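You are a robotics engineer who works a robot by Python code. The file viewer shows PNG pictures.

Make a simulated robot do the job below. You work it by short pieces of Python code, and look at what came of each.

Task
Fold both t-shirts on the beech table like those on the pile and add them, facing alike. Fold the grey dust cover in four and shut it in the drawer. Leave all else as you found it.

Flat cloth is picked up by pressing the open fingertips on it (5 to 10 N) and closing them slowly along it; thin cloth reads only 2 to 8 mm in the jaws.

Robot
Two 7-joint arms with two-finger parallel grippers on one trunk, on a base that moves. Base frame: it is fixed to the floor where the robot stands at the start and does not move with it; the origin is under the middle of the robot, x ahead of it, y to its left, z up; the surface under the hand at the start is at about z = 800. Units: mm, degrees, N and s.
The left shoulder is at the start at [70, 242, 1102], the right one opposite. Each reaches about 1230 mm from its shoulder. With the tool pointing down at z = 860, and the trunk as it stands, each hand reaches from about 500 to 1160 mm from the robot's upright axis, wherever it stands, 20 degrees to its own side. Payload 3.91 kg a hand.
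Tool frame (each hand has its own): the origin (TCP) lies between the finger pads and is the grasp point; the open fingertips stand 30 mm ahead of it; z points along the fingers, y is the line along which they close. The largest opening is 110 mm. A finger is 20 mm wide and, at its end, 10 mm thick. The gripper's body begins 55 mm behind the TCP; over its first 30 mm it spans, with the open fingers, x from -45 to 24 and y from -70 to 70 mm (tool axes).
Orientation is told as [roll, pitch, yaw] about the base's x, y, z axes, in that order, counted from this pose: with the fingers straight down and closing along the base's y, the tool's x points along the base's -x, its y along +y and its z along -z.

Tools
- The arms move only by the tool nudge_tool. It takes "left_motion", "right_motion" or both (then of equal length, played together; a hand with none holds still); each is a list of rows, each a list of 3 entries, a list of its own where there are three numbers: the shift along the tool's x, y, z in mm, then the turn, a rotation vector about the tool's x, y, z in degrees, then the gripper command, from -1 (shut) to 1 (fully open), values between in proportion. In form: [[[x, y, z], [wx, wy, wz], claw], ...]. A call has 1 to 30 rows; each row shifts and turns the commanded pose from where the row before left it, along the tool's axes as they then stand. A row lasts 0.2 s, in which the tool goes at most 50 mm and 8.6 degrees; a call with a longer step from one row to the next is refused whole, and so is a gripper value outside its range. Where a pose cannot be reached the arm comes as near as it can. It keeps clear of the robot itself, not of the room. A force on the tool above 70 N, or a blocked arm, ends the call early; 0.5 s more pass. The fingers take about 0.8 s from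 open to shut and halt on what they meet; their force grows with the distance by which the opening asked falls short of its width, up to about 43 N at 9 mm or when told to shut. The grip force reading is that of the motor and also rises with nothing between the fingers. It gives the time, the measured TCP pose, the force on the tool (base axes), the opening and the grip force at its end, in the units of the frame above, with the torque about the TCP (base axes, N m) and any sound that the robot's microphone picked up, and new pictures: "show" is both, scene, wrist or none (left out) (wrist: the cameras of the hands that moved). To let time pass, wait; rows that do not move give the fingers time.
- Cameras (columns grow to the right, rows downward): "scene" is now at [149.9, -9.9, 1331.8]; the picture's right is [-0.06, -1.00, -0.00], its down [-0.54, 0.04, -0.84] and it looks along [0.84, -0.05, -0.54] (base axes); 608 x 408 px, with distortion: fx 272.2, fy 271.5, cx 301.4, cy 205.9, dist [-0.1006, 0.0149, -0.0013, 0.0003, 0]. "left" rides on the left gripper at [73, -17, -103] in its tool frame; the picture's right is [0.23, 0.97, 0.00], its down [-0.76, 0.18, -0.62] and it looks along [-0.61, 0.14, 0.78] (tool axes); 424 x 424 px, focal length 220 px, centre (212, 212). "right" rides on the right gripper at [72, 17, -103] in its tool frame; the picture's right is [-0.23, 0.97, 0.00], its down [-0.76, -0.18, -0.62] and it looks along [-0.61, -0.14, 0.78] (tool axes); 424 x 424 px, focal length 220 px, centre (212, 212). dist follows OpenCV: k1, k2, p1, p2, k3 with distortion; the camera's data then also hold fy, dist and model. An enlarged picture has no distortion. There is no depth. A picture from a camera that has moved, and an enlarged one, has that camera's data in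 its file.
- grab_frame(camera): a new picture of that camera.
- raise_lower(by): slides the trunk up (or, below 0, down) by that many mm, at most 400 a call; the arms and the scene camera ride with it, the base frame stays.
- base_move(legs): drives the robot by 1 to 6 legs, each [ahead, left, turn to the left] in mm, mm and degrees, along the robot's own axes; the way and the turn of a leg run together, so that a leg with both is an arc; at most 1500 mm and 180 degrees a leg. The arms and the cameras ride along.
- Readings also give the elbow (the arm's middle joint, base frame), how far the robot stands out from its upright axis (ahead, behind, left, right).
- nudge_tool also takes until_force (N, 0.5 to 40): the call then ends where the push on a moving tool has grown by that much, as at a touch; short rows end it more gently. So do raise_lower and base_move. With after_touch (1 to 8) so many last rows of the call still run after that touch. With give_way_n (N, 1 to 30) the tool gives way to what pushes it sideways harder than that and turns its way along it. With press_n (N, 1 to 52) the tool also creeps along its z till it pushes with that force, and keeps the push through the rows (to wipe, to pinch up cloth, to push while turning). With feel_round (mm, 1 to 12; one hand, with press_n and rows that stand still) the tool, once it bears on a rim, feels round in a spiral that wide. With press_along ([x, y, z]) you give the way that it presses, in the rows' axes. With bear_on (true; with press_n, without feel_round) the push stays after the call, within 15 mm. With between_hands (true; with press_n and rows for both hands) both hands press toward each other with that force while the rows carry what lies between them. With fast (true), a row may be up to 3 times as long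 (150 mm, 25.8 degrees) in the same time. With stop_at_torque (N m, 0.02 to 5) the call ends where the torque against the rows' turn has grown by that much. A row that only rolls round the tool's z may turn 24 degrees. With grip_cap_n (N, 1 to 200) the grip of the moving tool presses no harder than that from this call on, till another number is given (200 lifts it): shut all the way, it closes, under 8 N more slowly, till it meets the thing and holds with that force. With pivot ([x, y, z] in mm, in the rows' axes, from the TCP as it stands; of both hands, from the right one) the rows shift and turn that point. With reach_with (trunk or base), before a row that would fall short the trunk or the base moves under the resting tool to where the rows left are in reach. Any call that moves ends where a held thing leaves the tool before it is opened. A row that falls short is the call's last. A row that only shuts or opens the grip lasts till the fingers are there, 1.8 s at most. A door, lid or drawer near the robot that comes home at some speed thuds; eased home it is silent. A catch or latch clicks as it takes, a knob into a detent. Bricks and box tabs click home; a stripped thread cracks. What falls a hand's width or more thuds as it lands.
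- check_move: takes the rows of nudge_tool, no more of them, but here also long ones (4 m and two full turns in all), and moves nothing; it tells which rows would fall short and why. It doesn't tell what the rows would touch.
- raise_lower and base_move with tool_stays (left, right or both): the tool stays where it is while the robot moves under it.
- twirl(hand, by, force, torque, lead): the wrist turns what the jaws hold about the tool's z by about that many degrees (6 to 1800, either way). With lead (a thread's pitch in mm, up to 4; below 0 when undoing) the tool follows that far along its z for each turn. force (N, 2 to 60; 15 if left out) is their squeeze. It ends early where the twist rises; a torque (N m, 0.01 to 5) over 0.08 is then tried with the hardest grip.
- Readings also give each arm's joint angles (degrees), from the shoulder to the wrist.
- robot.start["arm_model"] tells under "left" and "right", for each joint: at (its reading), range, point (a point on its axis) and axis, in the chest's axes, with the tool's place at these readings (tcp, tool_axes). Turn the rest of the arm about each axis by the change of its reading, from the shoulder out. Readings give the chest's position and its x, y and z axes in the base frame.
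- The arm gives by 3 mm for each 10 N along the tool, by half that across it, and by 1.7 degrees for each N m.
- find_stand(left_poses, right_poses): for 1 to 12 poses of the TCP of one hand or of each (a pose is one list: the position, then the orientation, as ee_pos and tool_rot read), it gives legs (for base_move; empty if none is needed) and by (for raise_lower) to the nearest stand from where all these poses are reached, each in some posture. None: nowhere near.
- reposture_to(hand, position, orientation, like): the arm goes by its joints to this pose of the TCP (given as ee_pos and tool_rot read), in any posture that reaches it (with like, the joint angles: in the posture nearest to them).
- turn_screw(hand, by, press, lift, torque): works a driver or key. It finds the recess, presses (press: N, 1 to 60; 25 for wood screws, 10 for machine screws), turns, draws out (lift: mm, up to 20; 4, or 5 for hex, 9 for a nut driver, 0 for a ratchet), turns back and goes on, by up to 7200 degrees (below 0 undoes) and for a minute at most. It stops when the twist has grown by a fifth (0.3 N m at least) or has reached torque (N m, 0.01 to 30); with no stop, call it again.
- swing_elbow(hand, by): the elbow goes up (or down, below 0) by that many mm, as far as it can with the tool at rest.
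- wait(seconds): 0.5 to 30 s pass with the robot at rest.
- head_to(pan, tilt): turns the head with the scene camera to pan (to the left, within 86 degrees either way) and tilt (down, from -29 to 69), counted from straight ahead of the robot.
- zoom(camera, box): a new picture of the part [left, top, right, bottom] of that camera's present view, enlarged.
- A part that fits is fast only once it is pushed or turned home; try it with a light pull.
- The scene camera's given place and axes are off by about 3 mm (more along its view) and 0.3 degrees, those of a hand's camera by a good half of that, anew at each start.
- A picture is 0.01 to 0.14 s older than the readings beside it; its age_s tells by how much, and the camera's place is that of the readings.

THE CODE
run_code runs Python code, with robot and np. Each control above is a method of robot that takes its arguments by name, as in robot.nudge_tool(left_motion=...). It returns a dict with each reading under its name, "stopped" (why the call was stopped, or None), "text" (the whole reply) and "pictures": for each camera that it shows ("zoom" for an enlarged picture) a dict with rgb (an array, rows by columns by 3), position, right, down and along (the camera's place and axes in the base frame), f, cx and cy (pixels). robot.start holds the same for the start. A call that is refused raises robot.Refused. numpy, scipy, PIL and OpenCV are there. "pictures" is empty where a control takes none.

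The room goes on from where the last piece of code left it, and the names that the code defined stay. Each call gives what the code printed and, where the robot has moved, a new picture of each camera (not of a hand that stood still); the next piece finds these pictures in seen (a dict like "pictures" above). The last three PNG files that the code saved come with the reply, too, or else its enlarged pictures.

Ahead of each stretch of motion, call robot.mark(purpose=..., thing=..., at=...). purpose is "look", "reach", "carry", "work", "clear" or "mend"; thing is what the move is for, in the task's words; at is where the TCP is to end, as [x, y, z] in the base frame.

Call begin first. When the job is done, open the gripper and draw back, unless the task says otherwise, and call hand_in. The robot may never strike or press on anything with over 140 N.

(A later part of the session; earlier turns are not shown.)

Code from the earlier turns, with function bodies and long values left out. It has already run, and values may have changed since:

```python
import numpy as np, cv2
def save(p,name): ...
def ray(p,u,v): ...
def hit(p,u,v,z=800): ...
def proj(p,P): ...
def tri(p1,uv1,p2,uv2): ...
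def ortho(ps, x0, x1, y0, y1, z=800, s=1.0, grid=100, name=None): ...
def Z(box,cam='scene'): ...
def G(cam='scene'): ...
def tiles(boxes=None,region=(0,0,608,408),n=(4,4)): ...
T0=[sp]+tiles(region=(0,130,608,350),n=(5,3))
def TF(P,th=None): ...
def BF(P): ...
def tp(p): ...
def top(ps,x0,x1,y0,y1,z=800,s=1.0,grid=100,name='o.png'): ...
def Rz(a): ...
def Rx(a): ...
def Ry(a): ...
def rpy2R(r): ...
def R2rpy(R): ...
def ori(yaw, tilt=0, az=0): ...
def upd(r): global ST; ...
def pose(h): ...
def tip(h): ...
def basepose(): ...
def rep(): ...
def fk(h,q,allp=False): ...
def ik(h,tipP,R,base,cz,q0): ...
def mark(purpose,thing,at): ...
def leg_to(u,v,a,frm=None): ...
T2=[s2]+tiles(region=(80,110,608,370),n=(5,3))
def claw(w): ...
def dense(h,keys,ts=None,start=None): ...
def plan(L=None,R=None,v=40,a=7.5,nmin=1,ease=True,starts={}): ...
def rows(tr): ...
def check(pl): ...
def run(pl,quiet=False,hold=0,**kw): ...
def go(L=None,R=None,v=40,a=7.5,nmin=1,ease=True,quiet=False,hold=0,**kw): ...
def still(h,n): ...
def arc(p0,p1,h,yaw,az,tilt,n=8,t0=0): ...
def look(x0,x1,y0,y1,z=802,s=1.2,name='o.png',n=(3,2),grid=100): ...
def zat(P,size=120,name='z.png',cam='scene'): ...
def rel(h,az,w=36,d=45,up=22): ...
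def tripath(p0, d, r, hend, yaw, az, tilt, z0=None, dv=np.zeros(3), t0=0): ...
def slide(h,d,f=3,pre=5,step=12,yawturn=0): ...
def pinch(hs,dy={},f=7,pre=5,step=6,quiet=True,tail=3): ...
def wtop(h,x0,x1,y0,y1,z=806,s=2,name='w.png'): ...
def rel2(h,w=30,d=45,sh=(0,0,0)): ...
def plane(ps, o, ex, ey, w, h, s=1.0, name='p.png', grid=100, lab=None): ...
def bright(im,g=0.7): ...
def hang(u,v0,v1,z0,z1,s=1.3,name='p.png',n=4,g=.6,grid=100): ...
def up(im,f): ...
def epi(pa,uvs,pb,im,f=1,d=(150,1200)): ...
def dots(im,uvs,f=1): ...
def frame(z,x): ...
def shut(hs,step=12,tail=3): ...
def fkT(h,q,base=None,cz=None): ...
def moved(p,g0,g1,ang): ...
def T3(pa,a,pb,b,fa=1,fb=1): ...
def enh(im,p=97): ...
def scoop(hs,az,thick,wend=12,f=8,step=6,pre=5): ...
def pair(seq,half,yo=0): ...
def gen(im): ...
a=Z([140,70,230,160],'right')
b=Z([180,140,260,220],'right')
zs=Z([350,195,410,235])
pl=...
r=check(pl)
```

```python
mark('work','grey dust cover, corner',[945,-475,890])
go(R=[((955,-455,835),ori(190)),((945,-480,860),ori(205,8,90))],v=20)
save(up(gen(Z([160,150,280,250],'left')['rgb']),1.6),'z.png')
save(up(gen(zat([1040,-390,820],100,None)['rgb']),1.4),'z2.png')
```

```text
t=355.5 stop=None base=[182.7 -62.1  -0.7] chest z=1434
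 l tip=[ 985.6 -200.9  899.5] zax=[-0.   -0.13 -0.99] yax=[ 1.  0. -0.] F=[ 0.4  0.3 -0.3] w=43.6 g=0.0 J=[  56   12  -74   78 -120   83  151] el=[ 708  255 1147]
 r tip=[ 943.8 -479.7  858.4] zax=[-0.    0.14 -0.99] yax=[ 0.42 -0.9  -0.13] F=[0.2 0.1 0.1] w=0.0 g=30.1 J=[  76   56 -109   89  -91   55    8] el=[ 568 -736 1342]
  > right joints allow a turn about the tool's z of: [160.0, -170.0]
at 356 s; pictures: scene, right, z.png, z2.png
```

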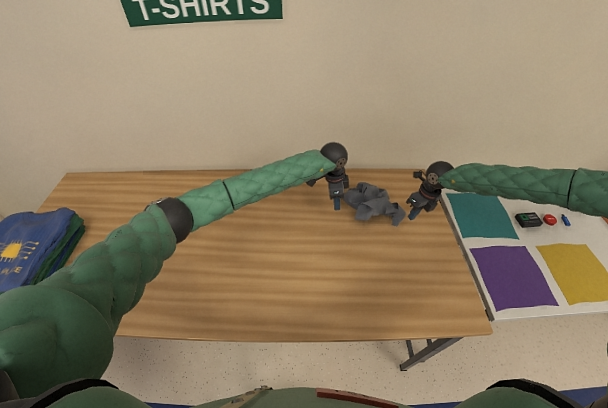

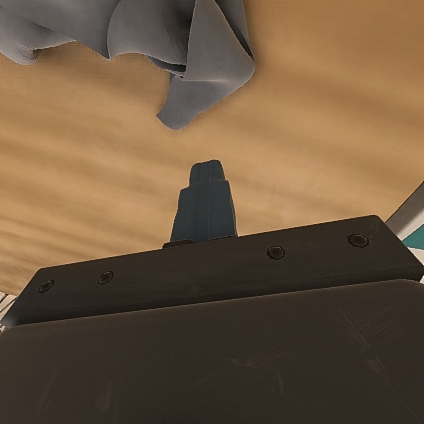

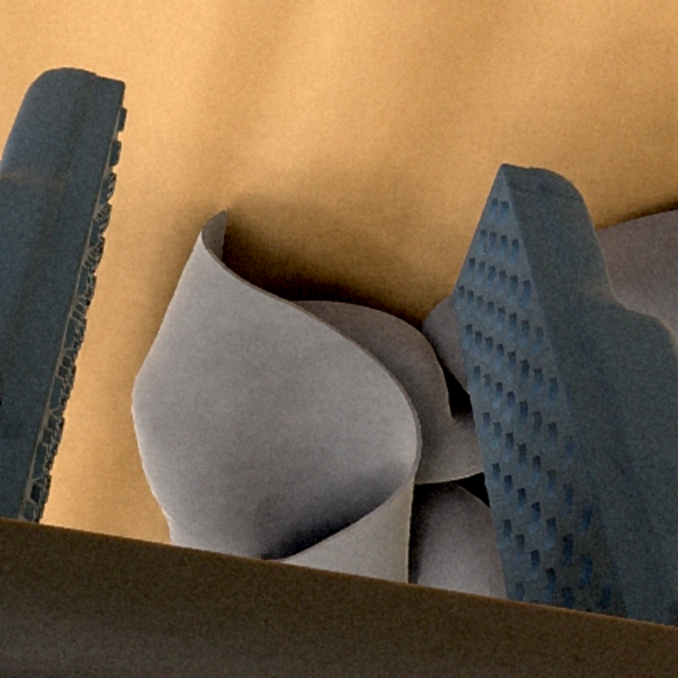

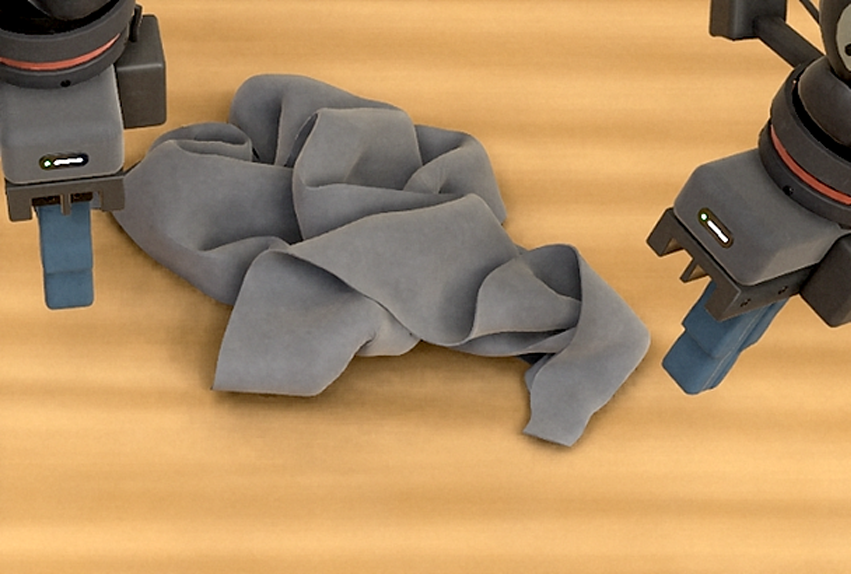

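```python
wr=G('right');wl=G('left')
print('B',[np.round(TF(hit(wr,*uv,z=806)),0) for uv in [(157,115),(175,130),(170,78),(215,105)]])
print('A',[np.round(TF(hit(wl,*uv,z=zz)),0) for uv,zz in [((194,178),801),((190,183),816),((183,210),825)]])
RL=ori(270,12,-90)
pl=plan([((987,-285,870),RL,44),((988,-293,806),RL,44)],[((960,-448,850),ori(182),44),((966,-442,804),ori(180),44)],v=25);r=check(pl)
```

```text
B [array([ 956., -422.,  806.]), array([ 948., -438.,  806.]), array([ 985., -430.,  806.]), array([ 975., -467.,  806.])]
A [array([ 979., -280.,  801.]), array([ 975., -277.,  816.]), array([ 973., -316.,  825.])]
rows 8 every row is in reach
at 356 s; pictures: scene
```

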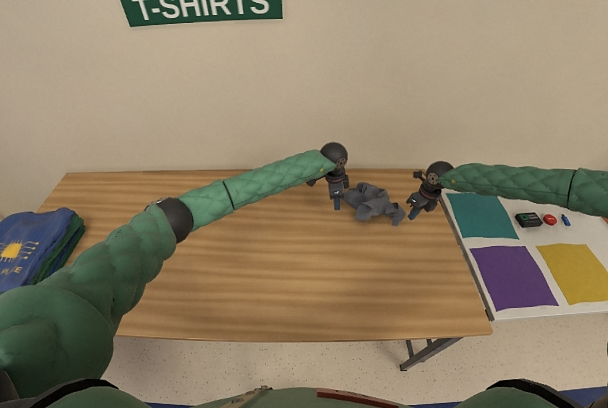

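```python
pl=plan([((985,-285,870),RL,44),((986,-293,806),RL,44)],[((962,-448,850),ori(182),32),((967,-442,804),ori(180),30)],v=25)
mark('mend','grey dust cover, corners',[967,-442,831]);run(pl,quiet=True)
pinch(['left','right'],{'left':0,'right':0},f=8,pre=6)
save(np.hstack([up(gen(Z([140,80,290,230],'left')['rgb']),1.3),up(gen(Z([140,80,290,230],'right')['rgb']),1.3)]),'z.png')
```

```text
pressed {'left': (array([ 986.6, -294.8,  802.3]), [0.6, 0.9, 8.9]), 'right': (array([ 968. , -442.3,  800.6]), [0.2, 1.2, 6.8])}
t=368.3 stop=None base=[182.7 -62.   -0.7] chest z=1435
 l tip=[ 987.  -294.8  802.5] zax=[ 0.01 -0.21 -0.98] yax=[ 1.   -0.    0.01] F=[1.3 0.4 8.3] w=7.4 g=11.9 J=[  52    2  -75   62 -123   72  146] el=[ 690  157 1114]
 r tip=[ 968.7 -443.   800.8] zax=[ 0.01 -0.   -1.  ] yax=[-0. -1.  0.] F=[-0.3 -0.6  7.4] w=4.2 g=7.0 J=[  74   47 -112   83 -100   56   42] el=[ 624 -681 1314]
  > left joints allow a turn about the tool's z of: [320.0, -30.0]
  > right joints allow a turn about the tool's z of: [130.0, -210.0]
at 368 s; pictures: scene, right, left, z.png
```

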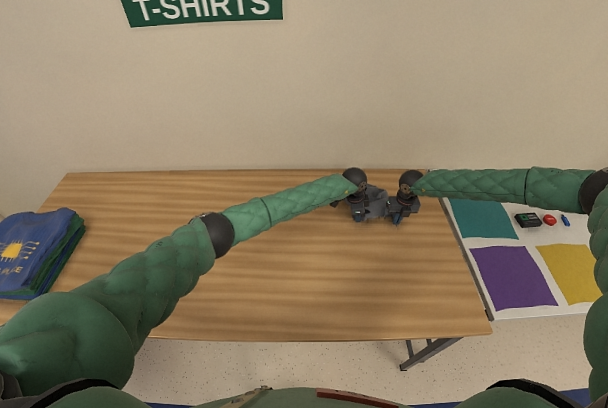

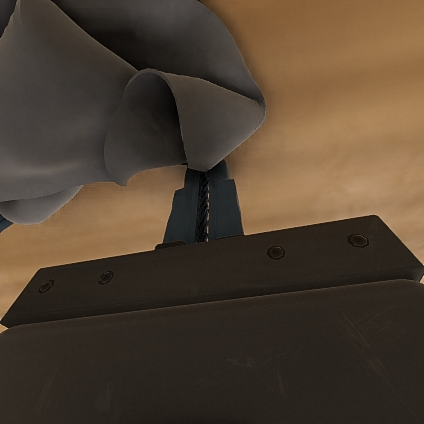

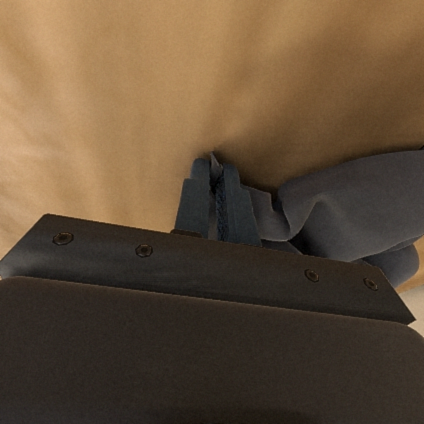

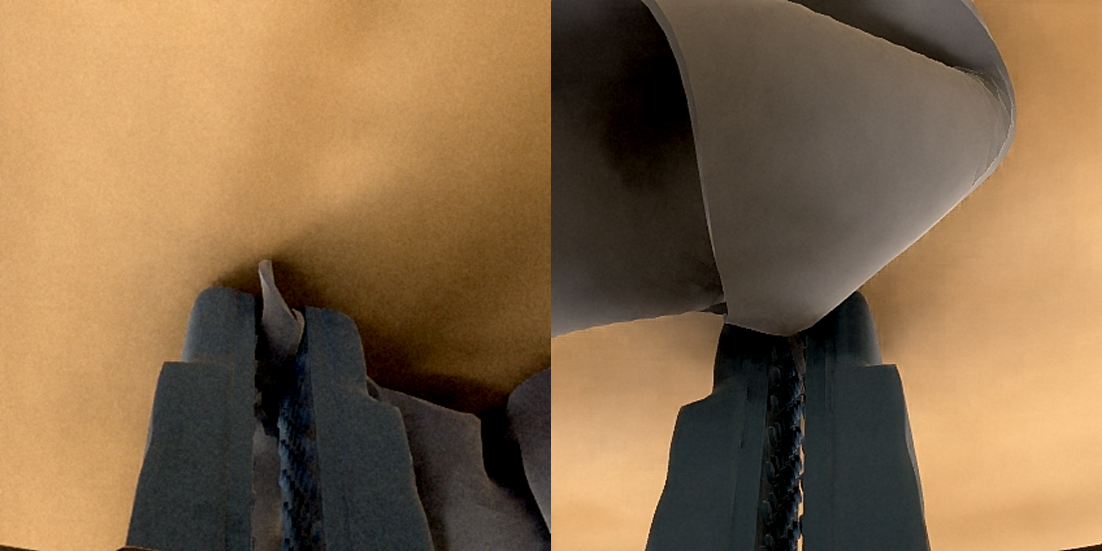

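```python
Lk=[((975,-260,930),ori(268,12,-90)),((900,20,1270),ori(262,15,-80))]
Rk=[((960,-440,930),ori(200,3,90)),((900,-260,1270),ori(262,15,80))]
pl=plan(Lk,Rk,v=35);r=check(pl)
if 'every row' in r['text']:
    mark('work','grey dust cover',[900,28,1299]);run(pl)
    T=[G(),Z([240,90,420,210]),Z([240,170,420,290])]
    save(gen(plane(T,(900,200,1350),(0,-1,0),(0,0,-1),640,580,s=1.4,name=None)),'p.png')
```

```text
rows 19 every row is in reach
t=372.5 stop=None base=[182.7 -62.1  -0.7] chest z=1434
 l tip=[ 901.5   20.4 1267. ] zax=[ 0.04 -0.25 -0.97] yax=[ 0.99 -0.13  0.07] F=[0.2 0.2 0. ] w=3.1 g=43.0 J=[ 67  38 -55 113 -97 100 151] el=[ 674  484 1280]
 r tip=[ 900.6 -259.5 1267.2] zax=[ 0.04  0.25 -0.97] yax=[ 0.99 -0.14 -0.  ] F=[0.1 0.2 0.2] w=2.6 g=42.9 J=[100  54 -97 114 -78  75 -24] el=[ 591 -725 1492]
  > left joints allow a turn about the tool's z of: [320.0, -20.0]
  > right joints allow a turn about the tool's z of: [200.0, -140.0]
at 373 s; pictures: scene, right, left, p.png
```

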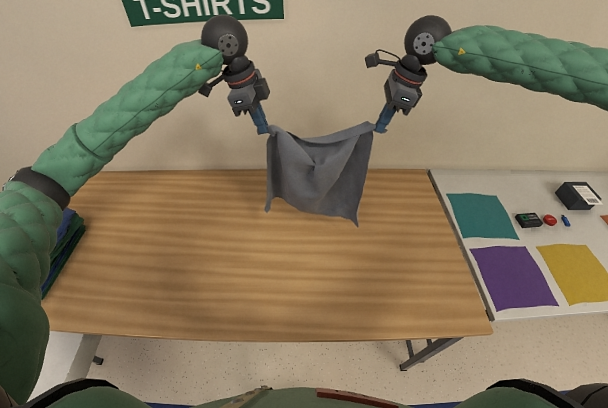

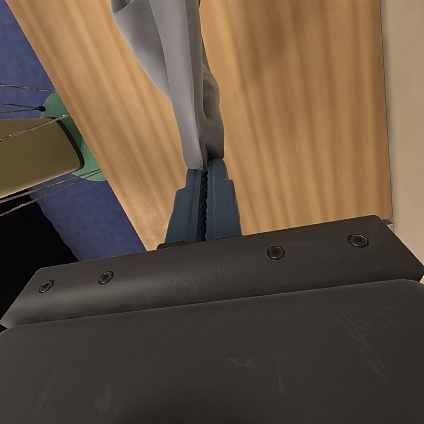

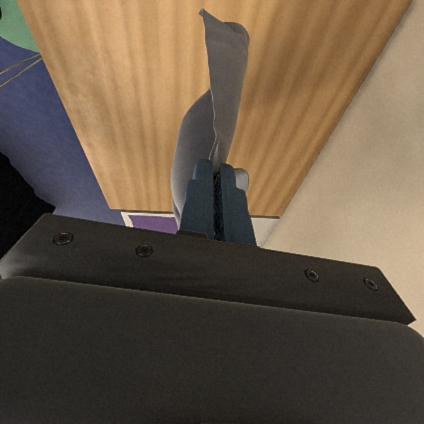

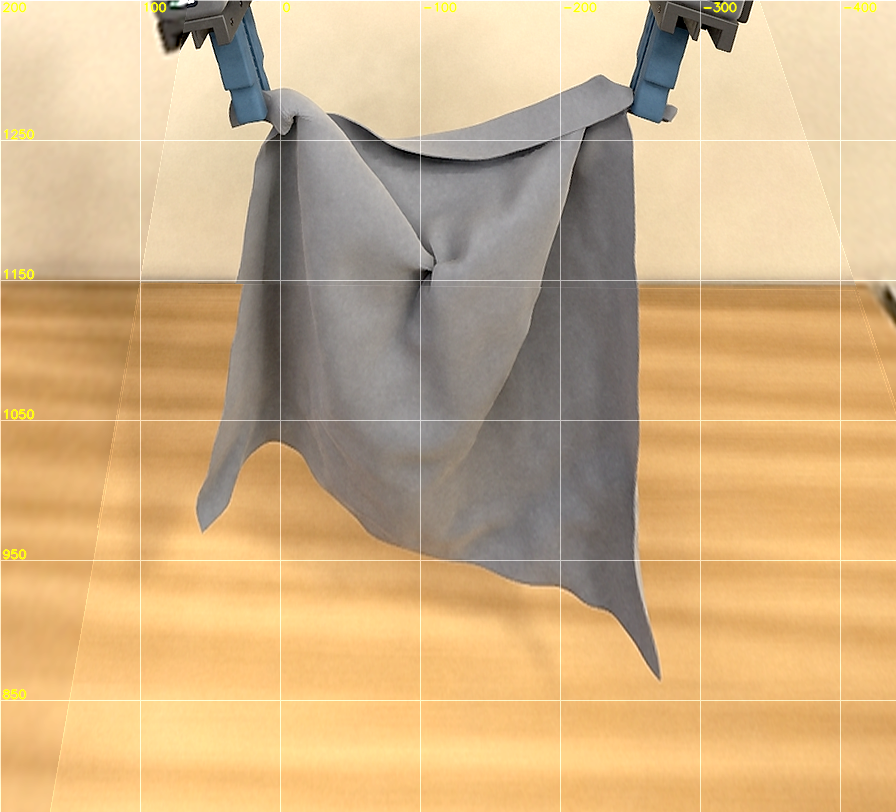

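```python
mark('work','grey dust cover',[900,55,1299])
go([((900,47,1267),ori(265,15,-85))],[((900,-272,1267),ori(265,15,85))],v=8,until_force=3)
T=[G(),Z([240,90,420,210]),Z([240,170,420,290])]
save(gen(plane(T,(900,200,1350),(0,-1,0),(0,0,-1),640,580,s=1.4,name=None)),'p.png')
```

```text
t=374.6 stop=None base=[182.7 -62.   -0.7] chest z=1434
 l tip=[ 899.3   46.7 1266.3] zax=[ 0.03 -0.26 -0.97] yax=[ 1.   -0.08  0.05] F=[ 0.3  0.1 -0.4] w=3.1 g=43.3 J=[ 66  41 -54 114 -95 100 152] el=[ 658  505 1281]
 r tip=[ 900.2 -272.  1267. ] zax=[ 0.02  0.26 -0.97] yax=[ 1.   -0.08  0.  ] F=[0.2 0.4 0.1] w=2.6 g=43.0 J=[100  55 -96 114 -78  76 -28] el=[ 583 -731 1488]
  > left joints allow a turn about the tool's z of: [320.0, -20.0]
  > right joints allow a turn about the tool's z of: [200.0, -140.0]
at 375 s; pictures: scene, right, left, p.png
```

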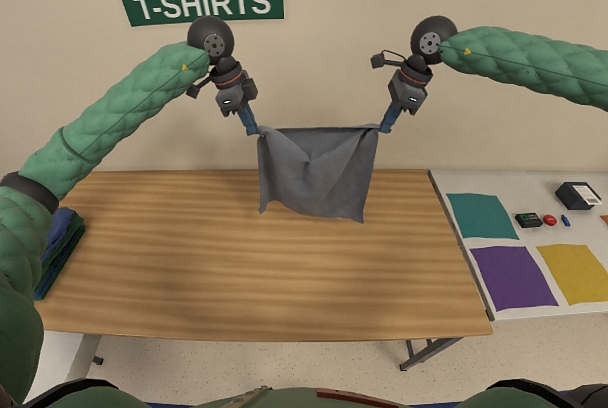

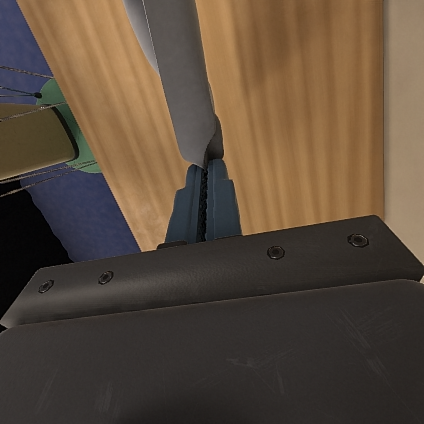

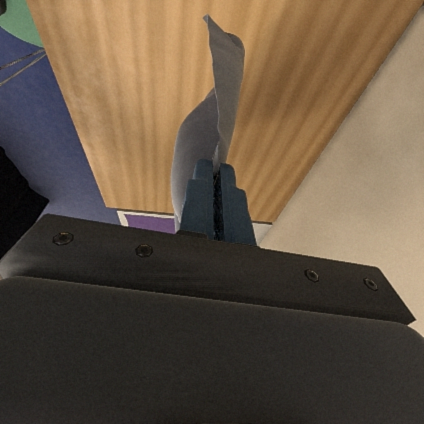

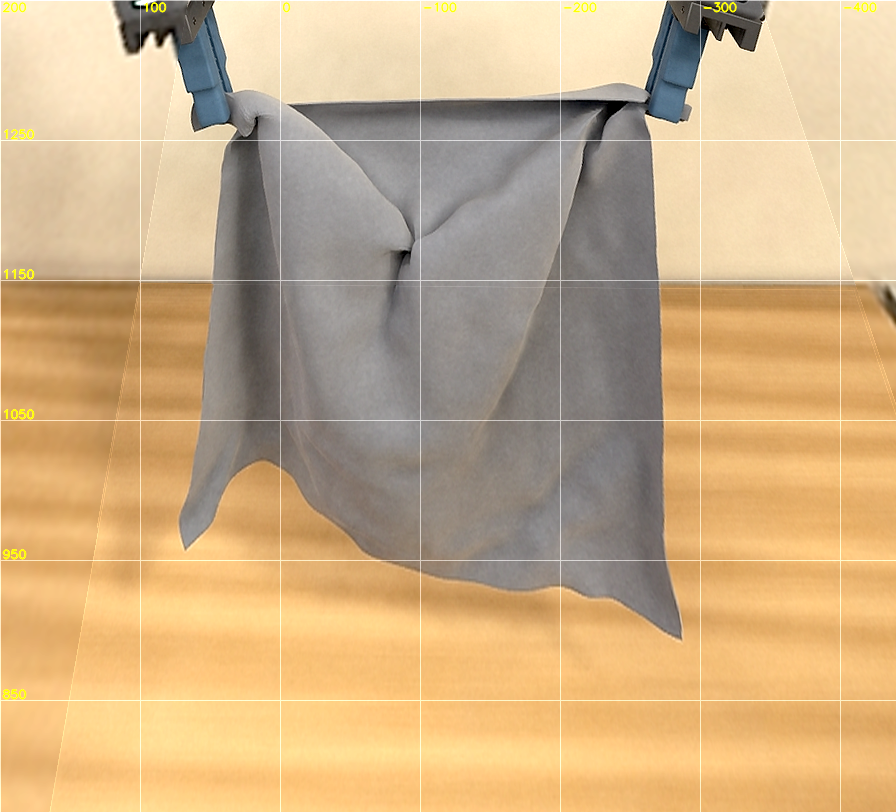

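```python
save(up(gen(Z([238,112,298,152])['rgb']),1.6),'z.png')
save(up(gen(Z([345,110,405,150])['rgb']),1.6),'z2.png')
save(np.hstack([up(gen(Z([110,0,330,240],'left')['rgb']),1.6),up(gen(Z([100,0,320,240],'right')['rgb']),1.6)]),'z3.png')
```

```text
at 377 s; pictures: z.png, z2.png, z3.png
```

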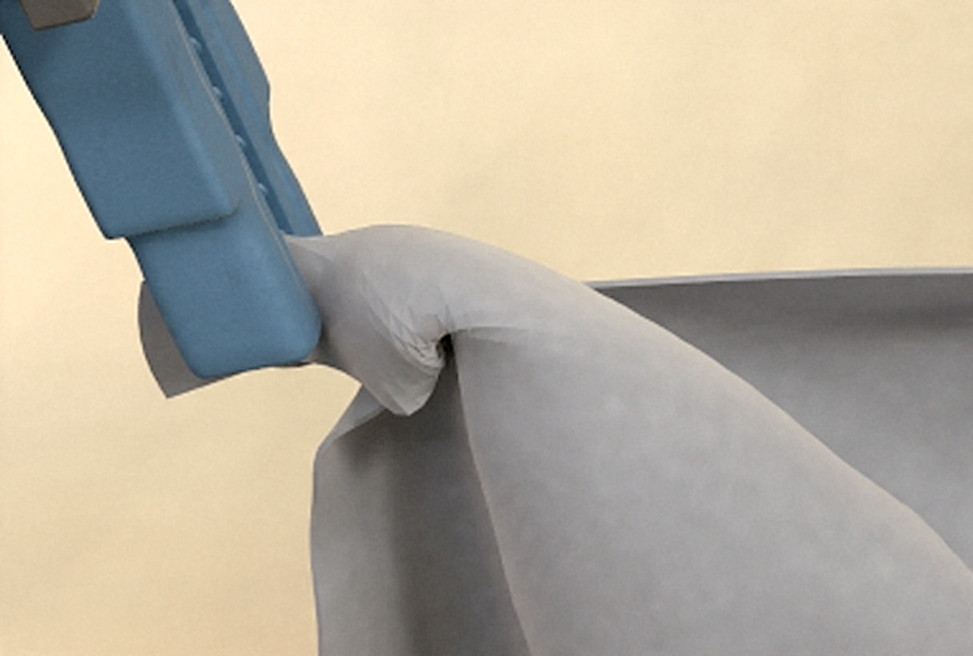

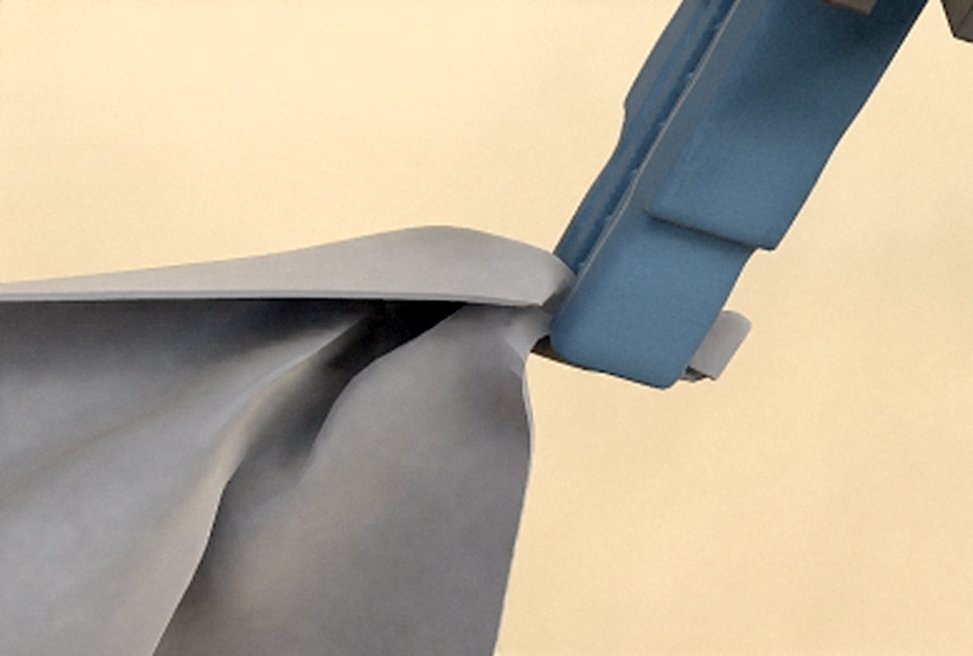

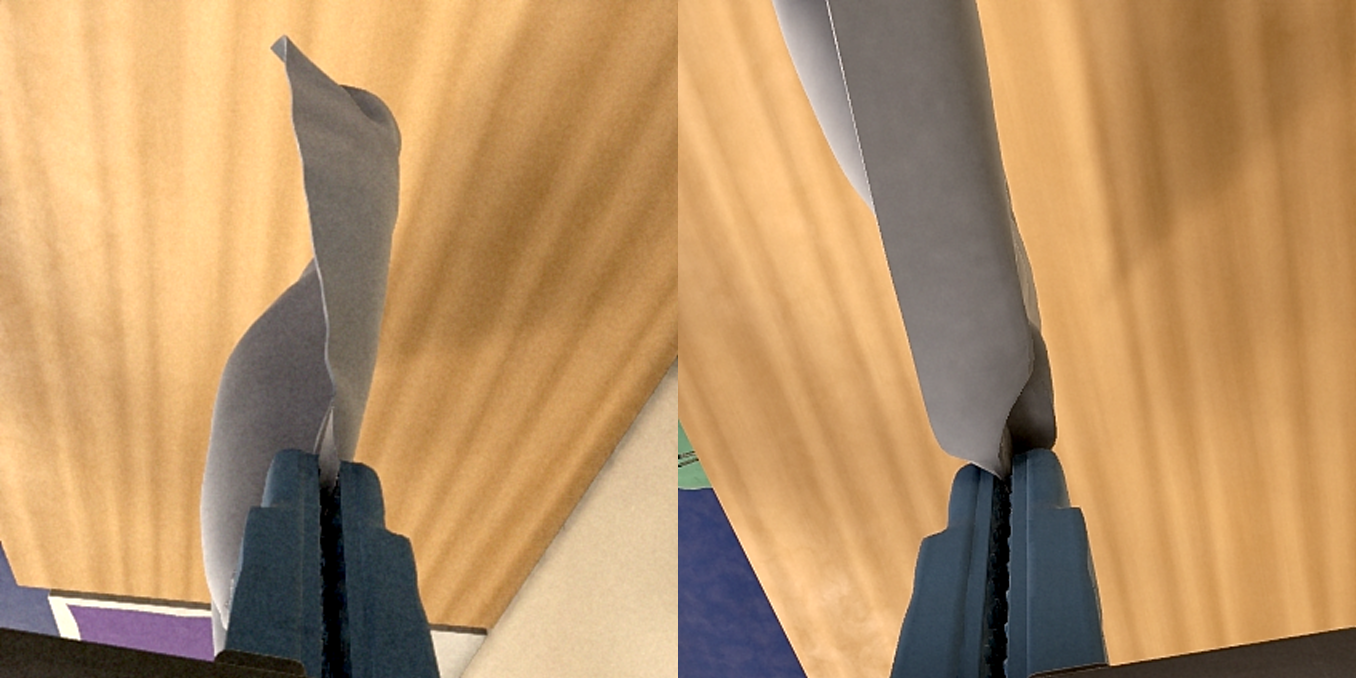

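```python
vc=-70;hs_=159
seq=[(740,1255,262,268,15),(650,1205,260,272,12),(690,1140,255,278,12),(790,1095,245,292,10),(940,955,232,308,6),(1070,812,225,315,0)]
Lk=[((u,vc+hs_,z),ori(yl,t,-90-(265-yl))) for u,z,yl,yr,t in seq];Rk=[((u,vc-hs_,z),ori(yr,t,90+(yr-265))) for u,z,yl,yr,t in seq]
pl=plan(Lk,Rk,v=32);r=check(pl)
if 'every row' in r['text']:
    mark('work','grey dust cover',[1070,vc+hs_,842]);run(pl)
    T=look(560,1200,-380,240,z=802,s=1.4,n=(2,2),name=None)
    save(gen(top(T,560,1200,-380,240,z=802,s=1.4,name=None)),'o.png')
```

```text
rows 29 every row is in reach
t=383.6 stop=None base=[182.7 -62.   -0.7] chest z=1435
 l tip=[1068.7   89.3  811.7] zax=[-0.01 -0.   -1.  ] yax=[ 0.7  -0.71 -0.  ] F=[0.  0.4 0.4] w=3.0 g=43.5 J=[  54   27  -72   69 -120   79   86] el=[ 669  384 1155]
 r tip=[1071.2 -230.5  810.9] zax=[-0.  0. -1.] yax=[ 0.71  0.71 -0.  ] F=[-0.   0.2  0.3] w=2.6 g=43.3 J=[  74   26 -108   68  -95   61  -89] el=[ 728 -515 1285]
  > left joints allow a turn about the tool's z of: [260.0, -90.0]
  > right joints allow a turn about the tool's z of: [260.0, -80.0]
at 384 s; pictures: scene, right, left, o.png
```

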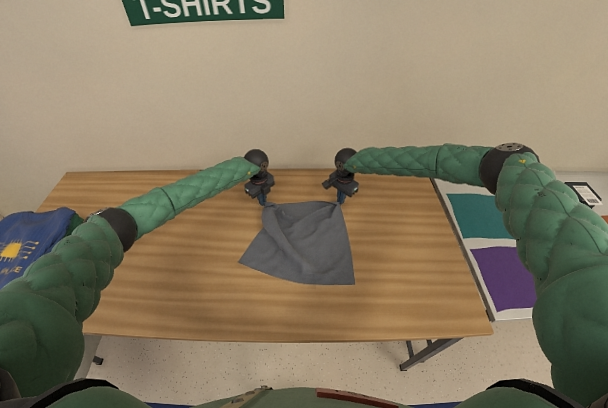

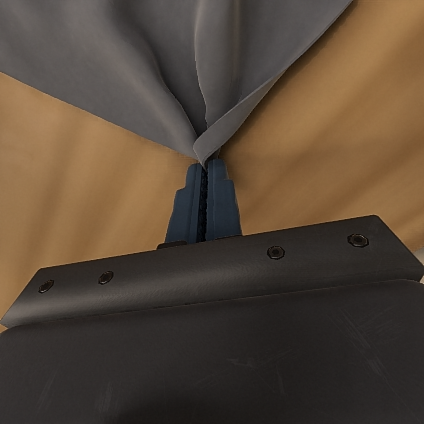

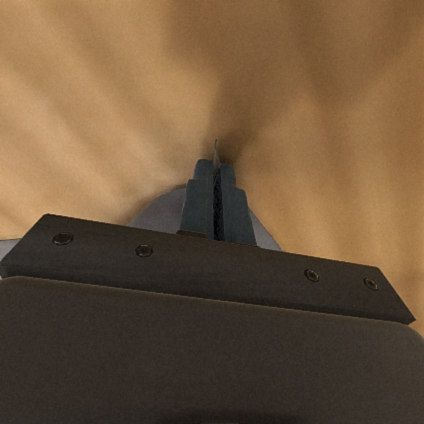

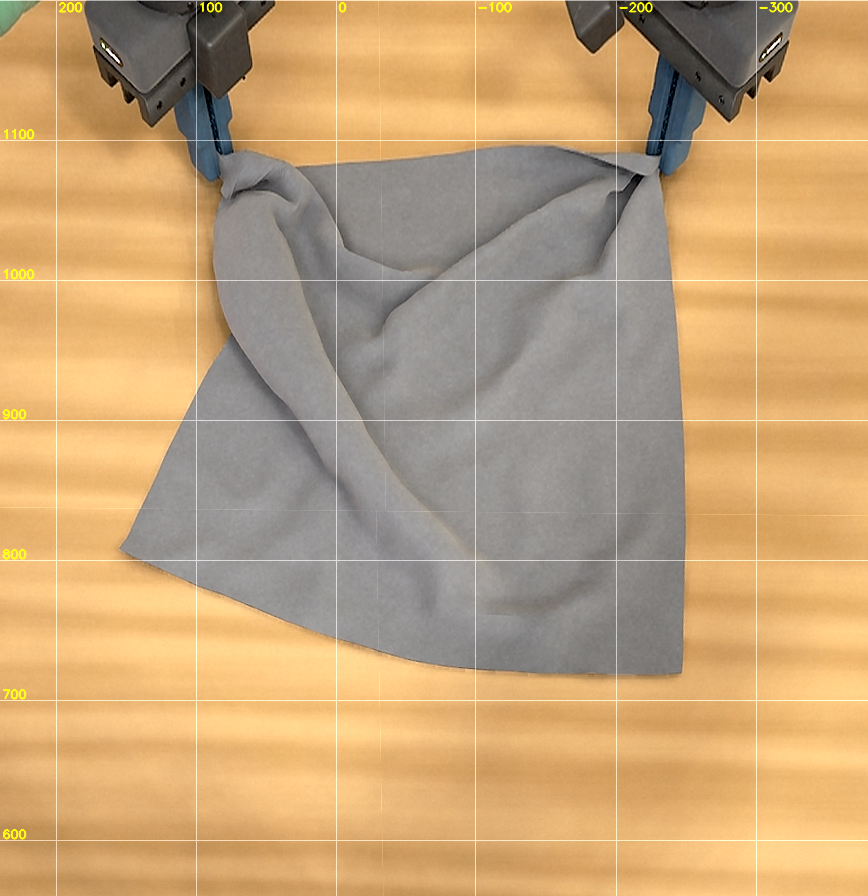

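```python
mark('clear','grey dust cover',[830,130,900])
pL=tip('left');pR=tip('right')
Lk=[(pL+[0,0,-2],None,36),(pL+[0,0,50],None,36),((860,135,900),ori(250),32),((822,135,865),ori(252),32)]
Rk=[(pR+[0,0,-2],None,36),(pR+[0,0,50],None,36),((790,-228,900),ori(275),32),((735,-228,865),ori(270),32)]
pl=plan(Lk,Rk,v=40);r=check(pl)
if 'every row' in r['text']:
    run(pl)
    T=look(560,1200,-380,240,z=802,s=1.4,n=(2,2),name=None)
    save(gen(top(T,560,1200,-380,240,z=802,s=1.2,name=None)),'o.png')
    save(np.hstack([gen(top([G('left')],740,900,60,220,z=801,s=3,name=None,grid=50)),gen(top([G('right')],660,820,-300,-140,z=801,s=3,name=None,grid=50))]),'o2.png')
```

```text
rows 14 every row is in reach
t=387.1 stop=None base=[182.7 -62.   -0.7] chest z=1435
 l tip=[822.8 135.  863.9] zax=[ 0.01  0.   -1.  ] yax=[ 0.95 -0.31  0.01] F=[ 0.4  0.2 -0.1] w=33.0 g=0.1 J=[  43   47  -70  110 -125   85  132] el=[ 535  546 1154]
 r tip=[ 735.1 -228.1  864.3] zax=[ 0.01 -0.01 -1.  ] yax=[1.   0.   0.01] F=[ 0.  -0.1  0.2] w=32.6 g=0.1 J=[  74   45 -115  119 -120   66   -7] el=[ 636 -666 1312]
  > left joints allow a turn about the tool's z of: [320.0, -80.0]
  > right joints allow a turn about the tool's z of: [230.0, -180.0]
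at 387 s; pictures: scene, right, left, o.png, o2.png
```

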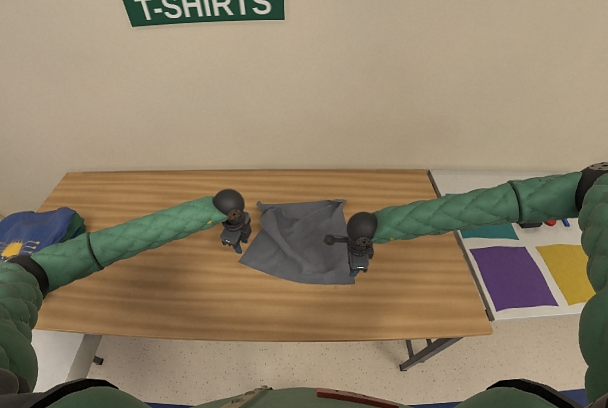

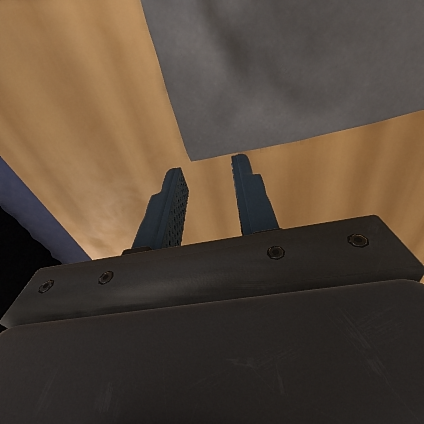

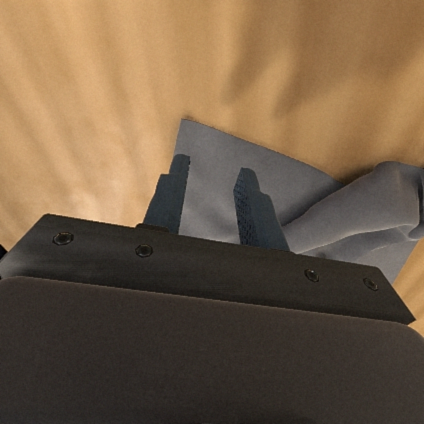

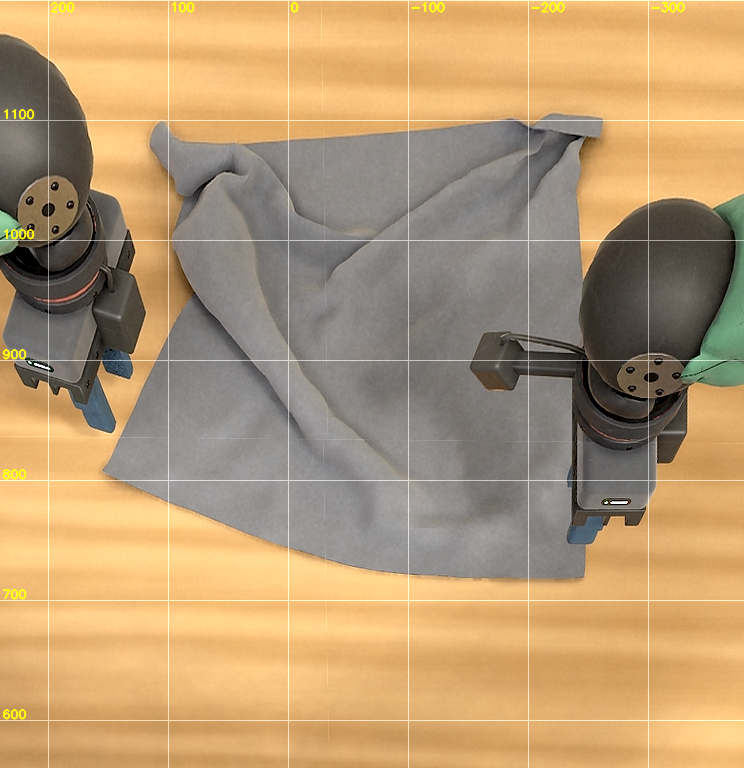

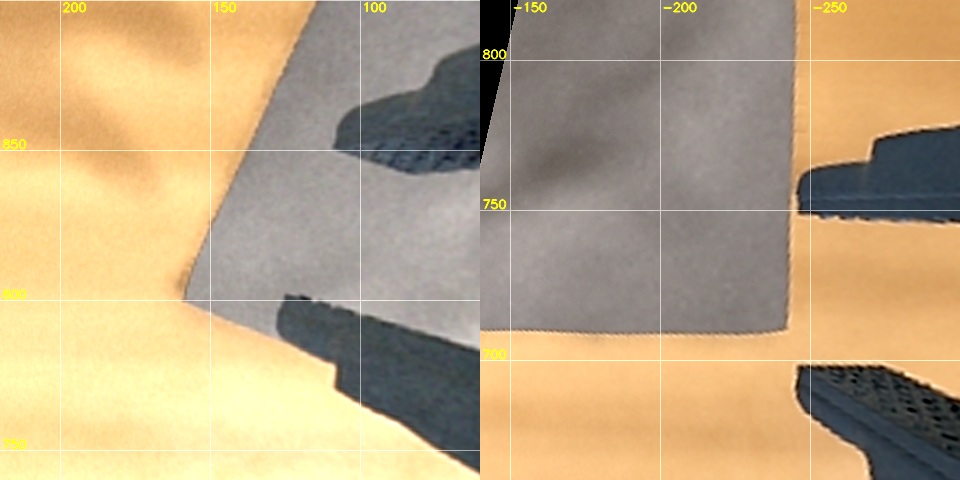

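```python
mark('reach','grey dust cover, near corners',[813,135,831])
go([((813,135,805),ori(246),32)],[((731,-227,805),ori(270),32)],v=28,quiet=True)
pinch(['left','right'],{'left':0,'right':0},f=8,pre=6,step=5)
save(np.hstack([up(gen(Z([140,80,290,230],'left')['rgb']),1.3),up(gen(Z([140,80,290,230],'right')['rgb']),1.3)]),'z.png')
```

```text
pressed {'left': (array([812. , 134.8, 801.6]), [-0.9, 0.7, 8.9]), 'right': (array([ 730. , -226.7,  800.7]), [-0.8, -0.2, 9.4])}
t=394.3 stop=None base=[182.7 -62.   -0.7] chest z=1435
 l tip=[812.3 134.3 801.7] zax=[ 0. -0. -1.] yax=[ 0.91 -0.41  0.  ] F=[1.1 0.1 8.4] w=1.7 g=43.1 J=[  40   46  -72  106 -128   80  124] el=[ 526  537 1133]
 r tip=[ 730.4 -227.1  800.8] zax=[-0.01  0.01 -1.  ] yax=[ 1.    0.   -0.01] F=[-0.7 -0.4  6.3] w=1.7 g=42.9 J=[  69   43 -115  114 -123   62   -8] el=[ 633 -653 1273]
  > left joints allow a turn about the tool's z of: [320.0, -80.0]
  > right joints allow a turn about the tool's z of: [230.0, -180.0]
at 394 s; pictures: scene, right, left, z.png
```

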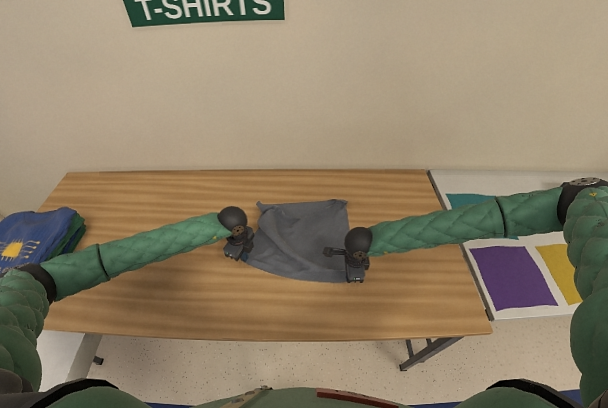

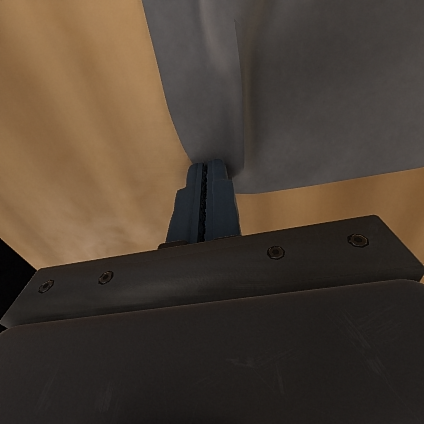

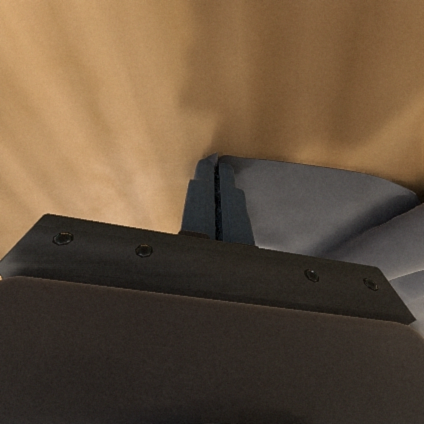

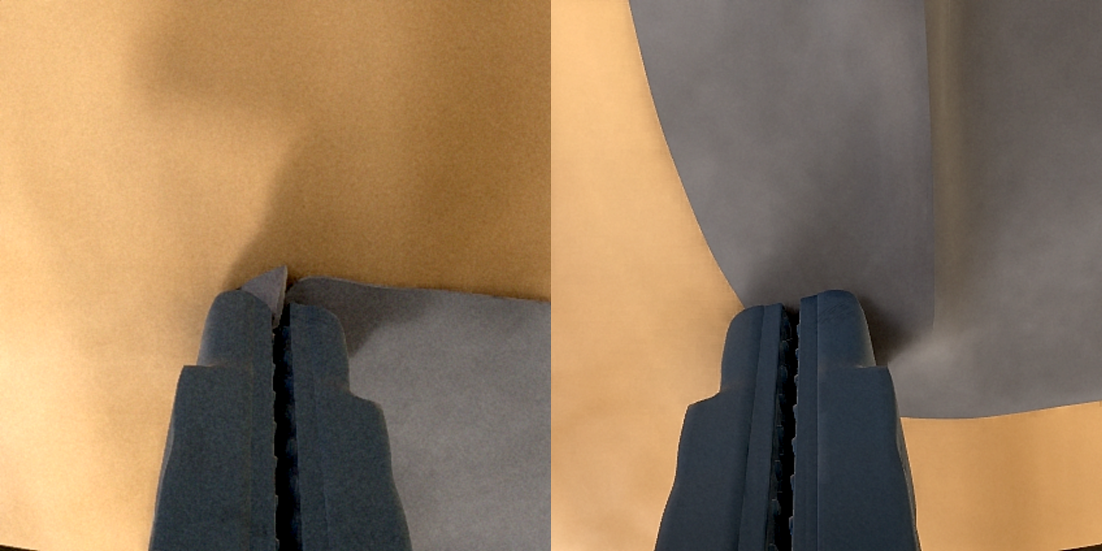

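```python
vc=-45;hs_=187
Lk=[((825,137,860),ori(252)),((900,vc+hs_,1040),ori(265,5,-90)),((1000,vc+hs_,1265),ori(270,10,-90))]
Rk=[((775,-229,860),ori(268)),((890,vc-hs_,1040),ori(270,5,90)),((1000,vc-hs_,1265),ori(270,10,90))]
pl=plan(Lk,Rk,v=32);r=check(pl)
d=np.linalg.norm(pl['left'][0]-pl['right'][0],axis=1);print(d.min(),d.max())
if 'every row' in r['text']:
    mark('work','grey dust cover',[1000,147,1295]);run(pl)
    T=[G(),Z([220,70,400,190]),Z([220,150,400,270])]
    save(gen(plane(T,(1000,250,1350),(0,-1,0),(0,0,-1),600,560,s=1.4,name=None)),'p.png')
```

```text
rows 19 every row is in reach
369.4050109089791 374.1276922198212
t=398.6 stop=None base=[182.7 -62.   -0.7] chest z=1434
 l tip=[1002.1  142.5 1261.3] zax=[-0.01 -0.17 -0.99] yax=[ 1.   -0.   -0.01] F=[ 0.4 -0.  -0.3] w=1.6 g=43.0 J=[ 72  43 -60  99 -94 102 142] el=[ 659  522 1327]
 r tip=[ 997.6 -232.4 1263.6] zax=[ 0.01  0.17 -0.99] yax=[ 1.   -0.    0.01] F=[-0.1  0.3  0.1] w=1.7 g=43.2 J=[ 98  44 -94  99 -80  81 -36] el=[ 662 -657 1487]
  > left joints allow a turn about the tool's z of: [310.0, -30.0]
  > right joints allow a turn about the tool's z of: [210.0, -130.0]
at 399 s; pictures: scene, right, left, p.png
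```

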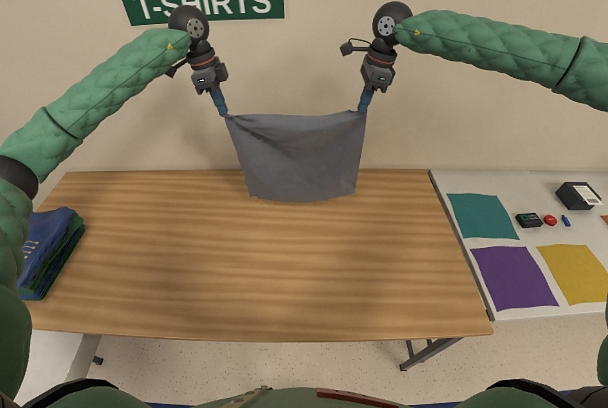

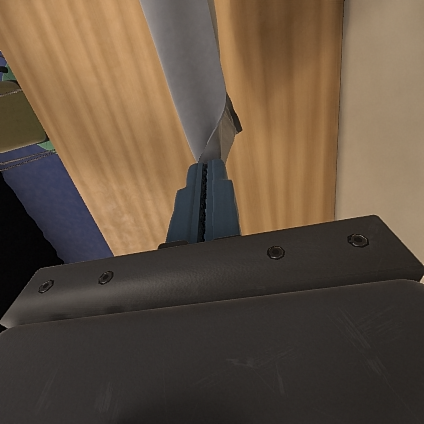

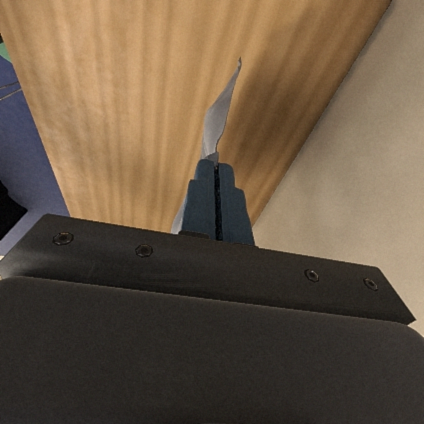

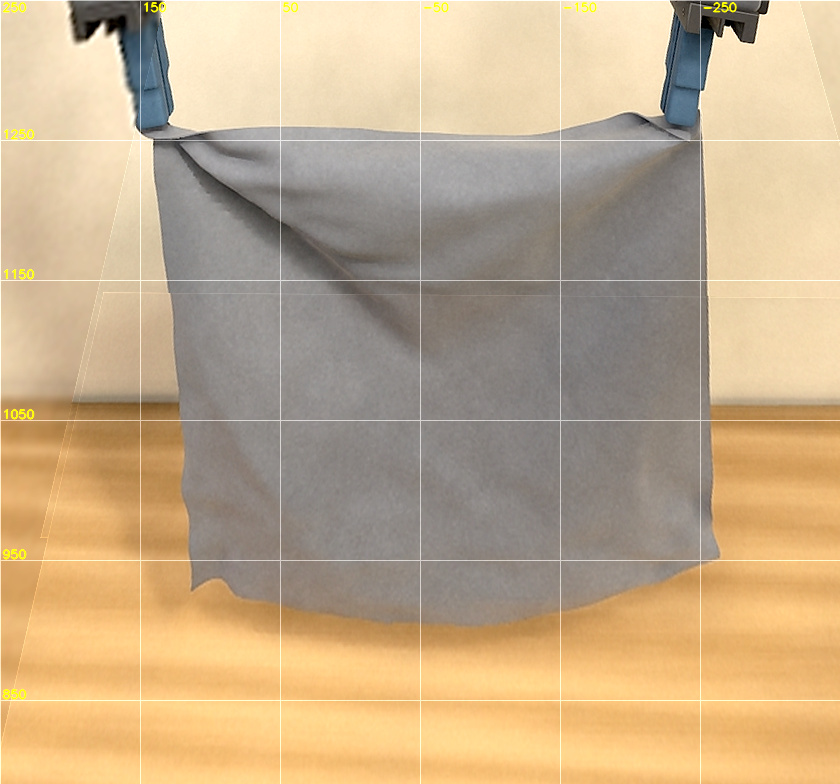

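```python
hs_=193
seq=[(1100,1235,5),(1140,1190,10),(1090,1135,14),(980,1085,18),(880,1000,22),(800,925,25)]
Lk=[((u,vc+hs_,z),ori(270,t,0)) for u,z,t in seq];Rk=[((u,vc-hs_,z),ori(270,t,0)) for u,z,t in seq]
pl=plan(Lk,Rk,v=28);r=check(pl)
if 'every row' in r['text']:
    mark('work','grey dust cover',[788,vc+hs_,952]);run(pl)
    T=look(700,1200,-330,240,z=802,s=1.4,n=(2,2),name=None)
    save(gen(top(T,700,1200,-330,240,z=802,s=1.4,name=None)),'o.png')
```

```text
rows 24 every row is in reach
t=407.3 stop=None base=[182.7 -62.   -0.7] chest z=1434
 l tip=[799.7 146.4 925.1] zax=[ 0.42  0.   -0.91] yax=[0.91 0.01 0.42] F=[ 0.5 -0.2  0.1] w=1.4 g=43.2 J=[  45   55  -78  126 -150   77  165] el=[ 501  600 1201]
 r tip=[ 799.6 -238.   925.2] zax=[ 0.42  0.   -0.91] yax=[ 0.91 -0.    0.42] F=[-0.6  0.8  0.4] w=1.6 g=42.8 J=[  76   48 -114  125 -146   68    4] el=[ 616 -692 1326]
  > left joints allow a turn about the tool's z of: [360.0, -40.0]
  > right joints allow a turn about the tool's z of: [220.0, -200.0]
at 407 s; pictures: scene, right, left, o.png
```

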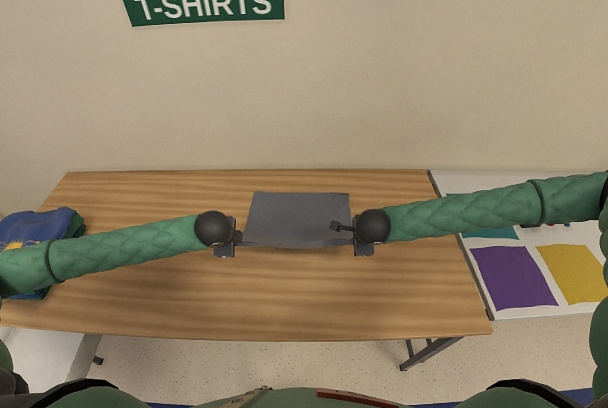

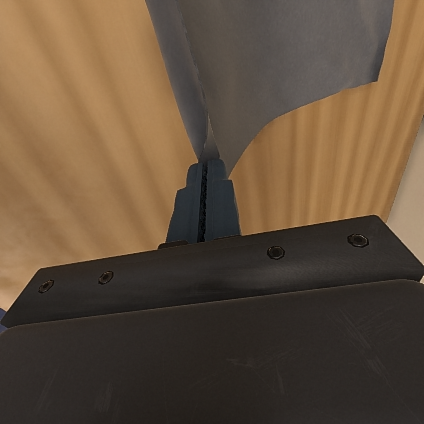

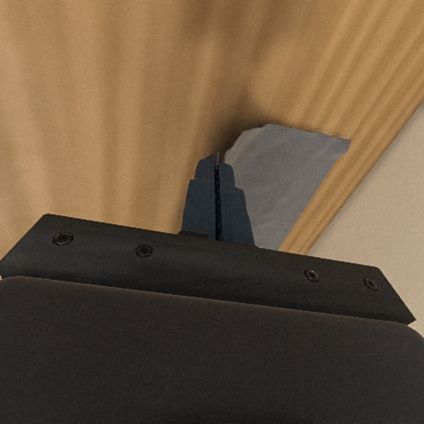

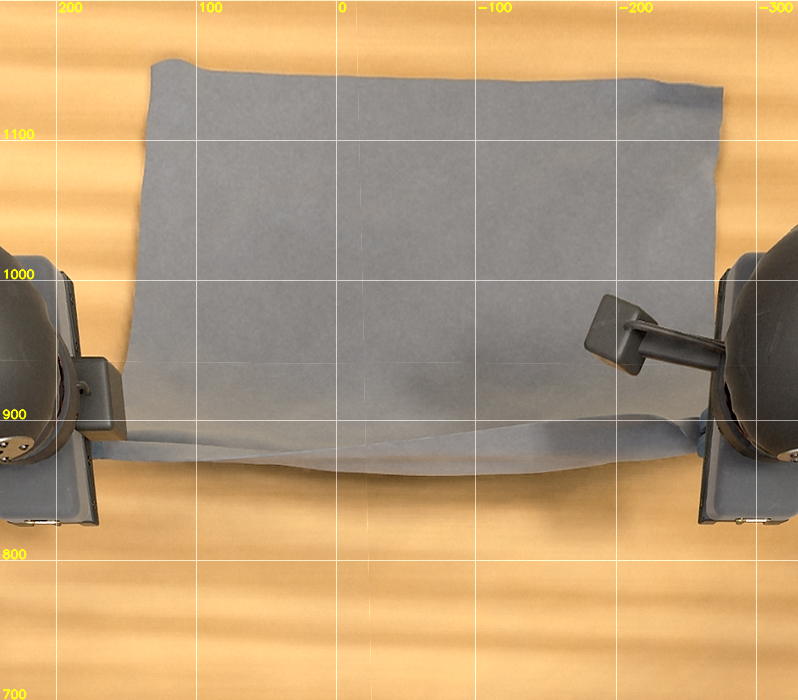

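```python
save(up(gen(Z([120,0,320,200],'right')['rgb']),1.8),'z.png')
save(up(gen(Z([235,215,365,260])['rgb']),1.6),'z2.png')
save(np.hstack([gen(top([G('left')],850,1200,40,200,z=801,s=2,name=None,grid=50)),gen(top([G('right')],850,1200,-330,-120,z=801,s=2,name=None,grid=50))]),'o2.png')
```

```text
at 407 s; pictures: z.png, z2.png, o2.png
```

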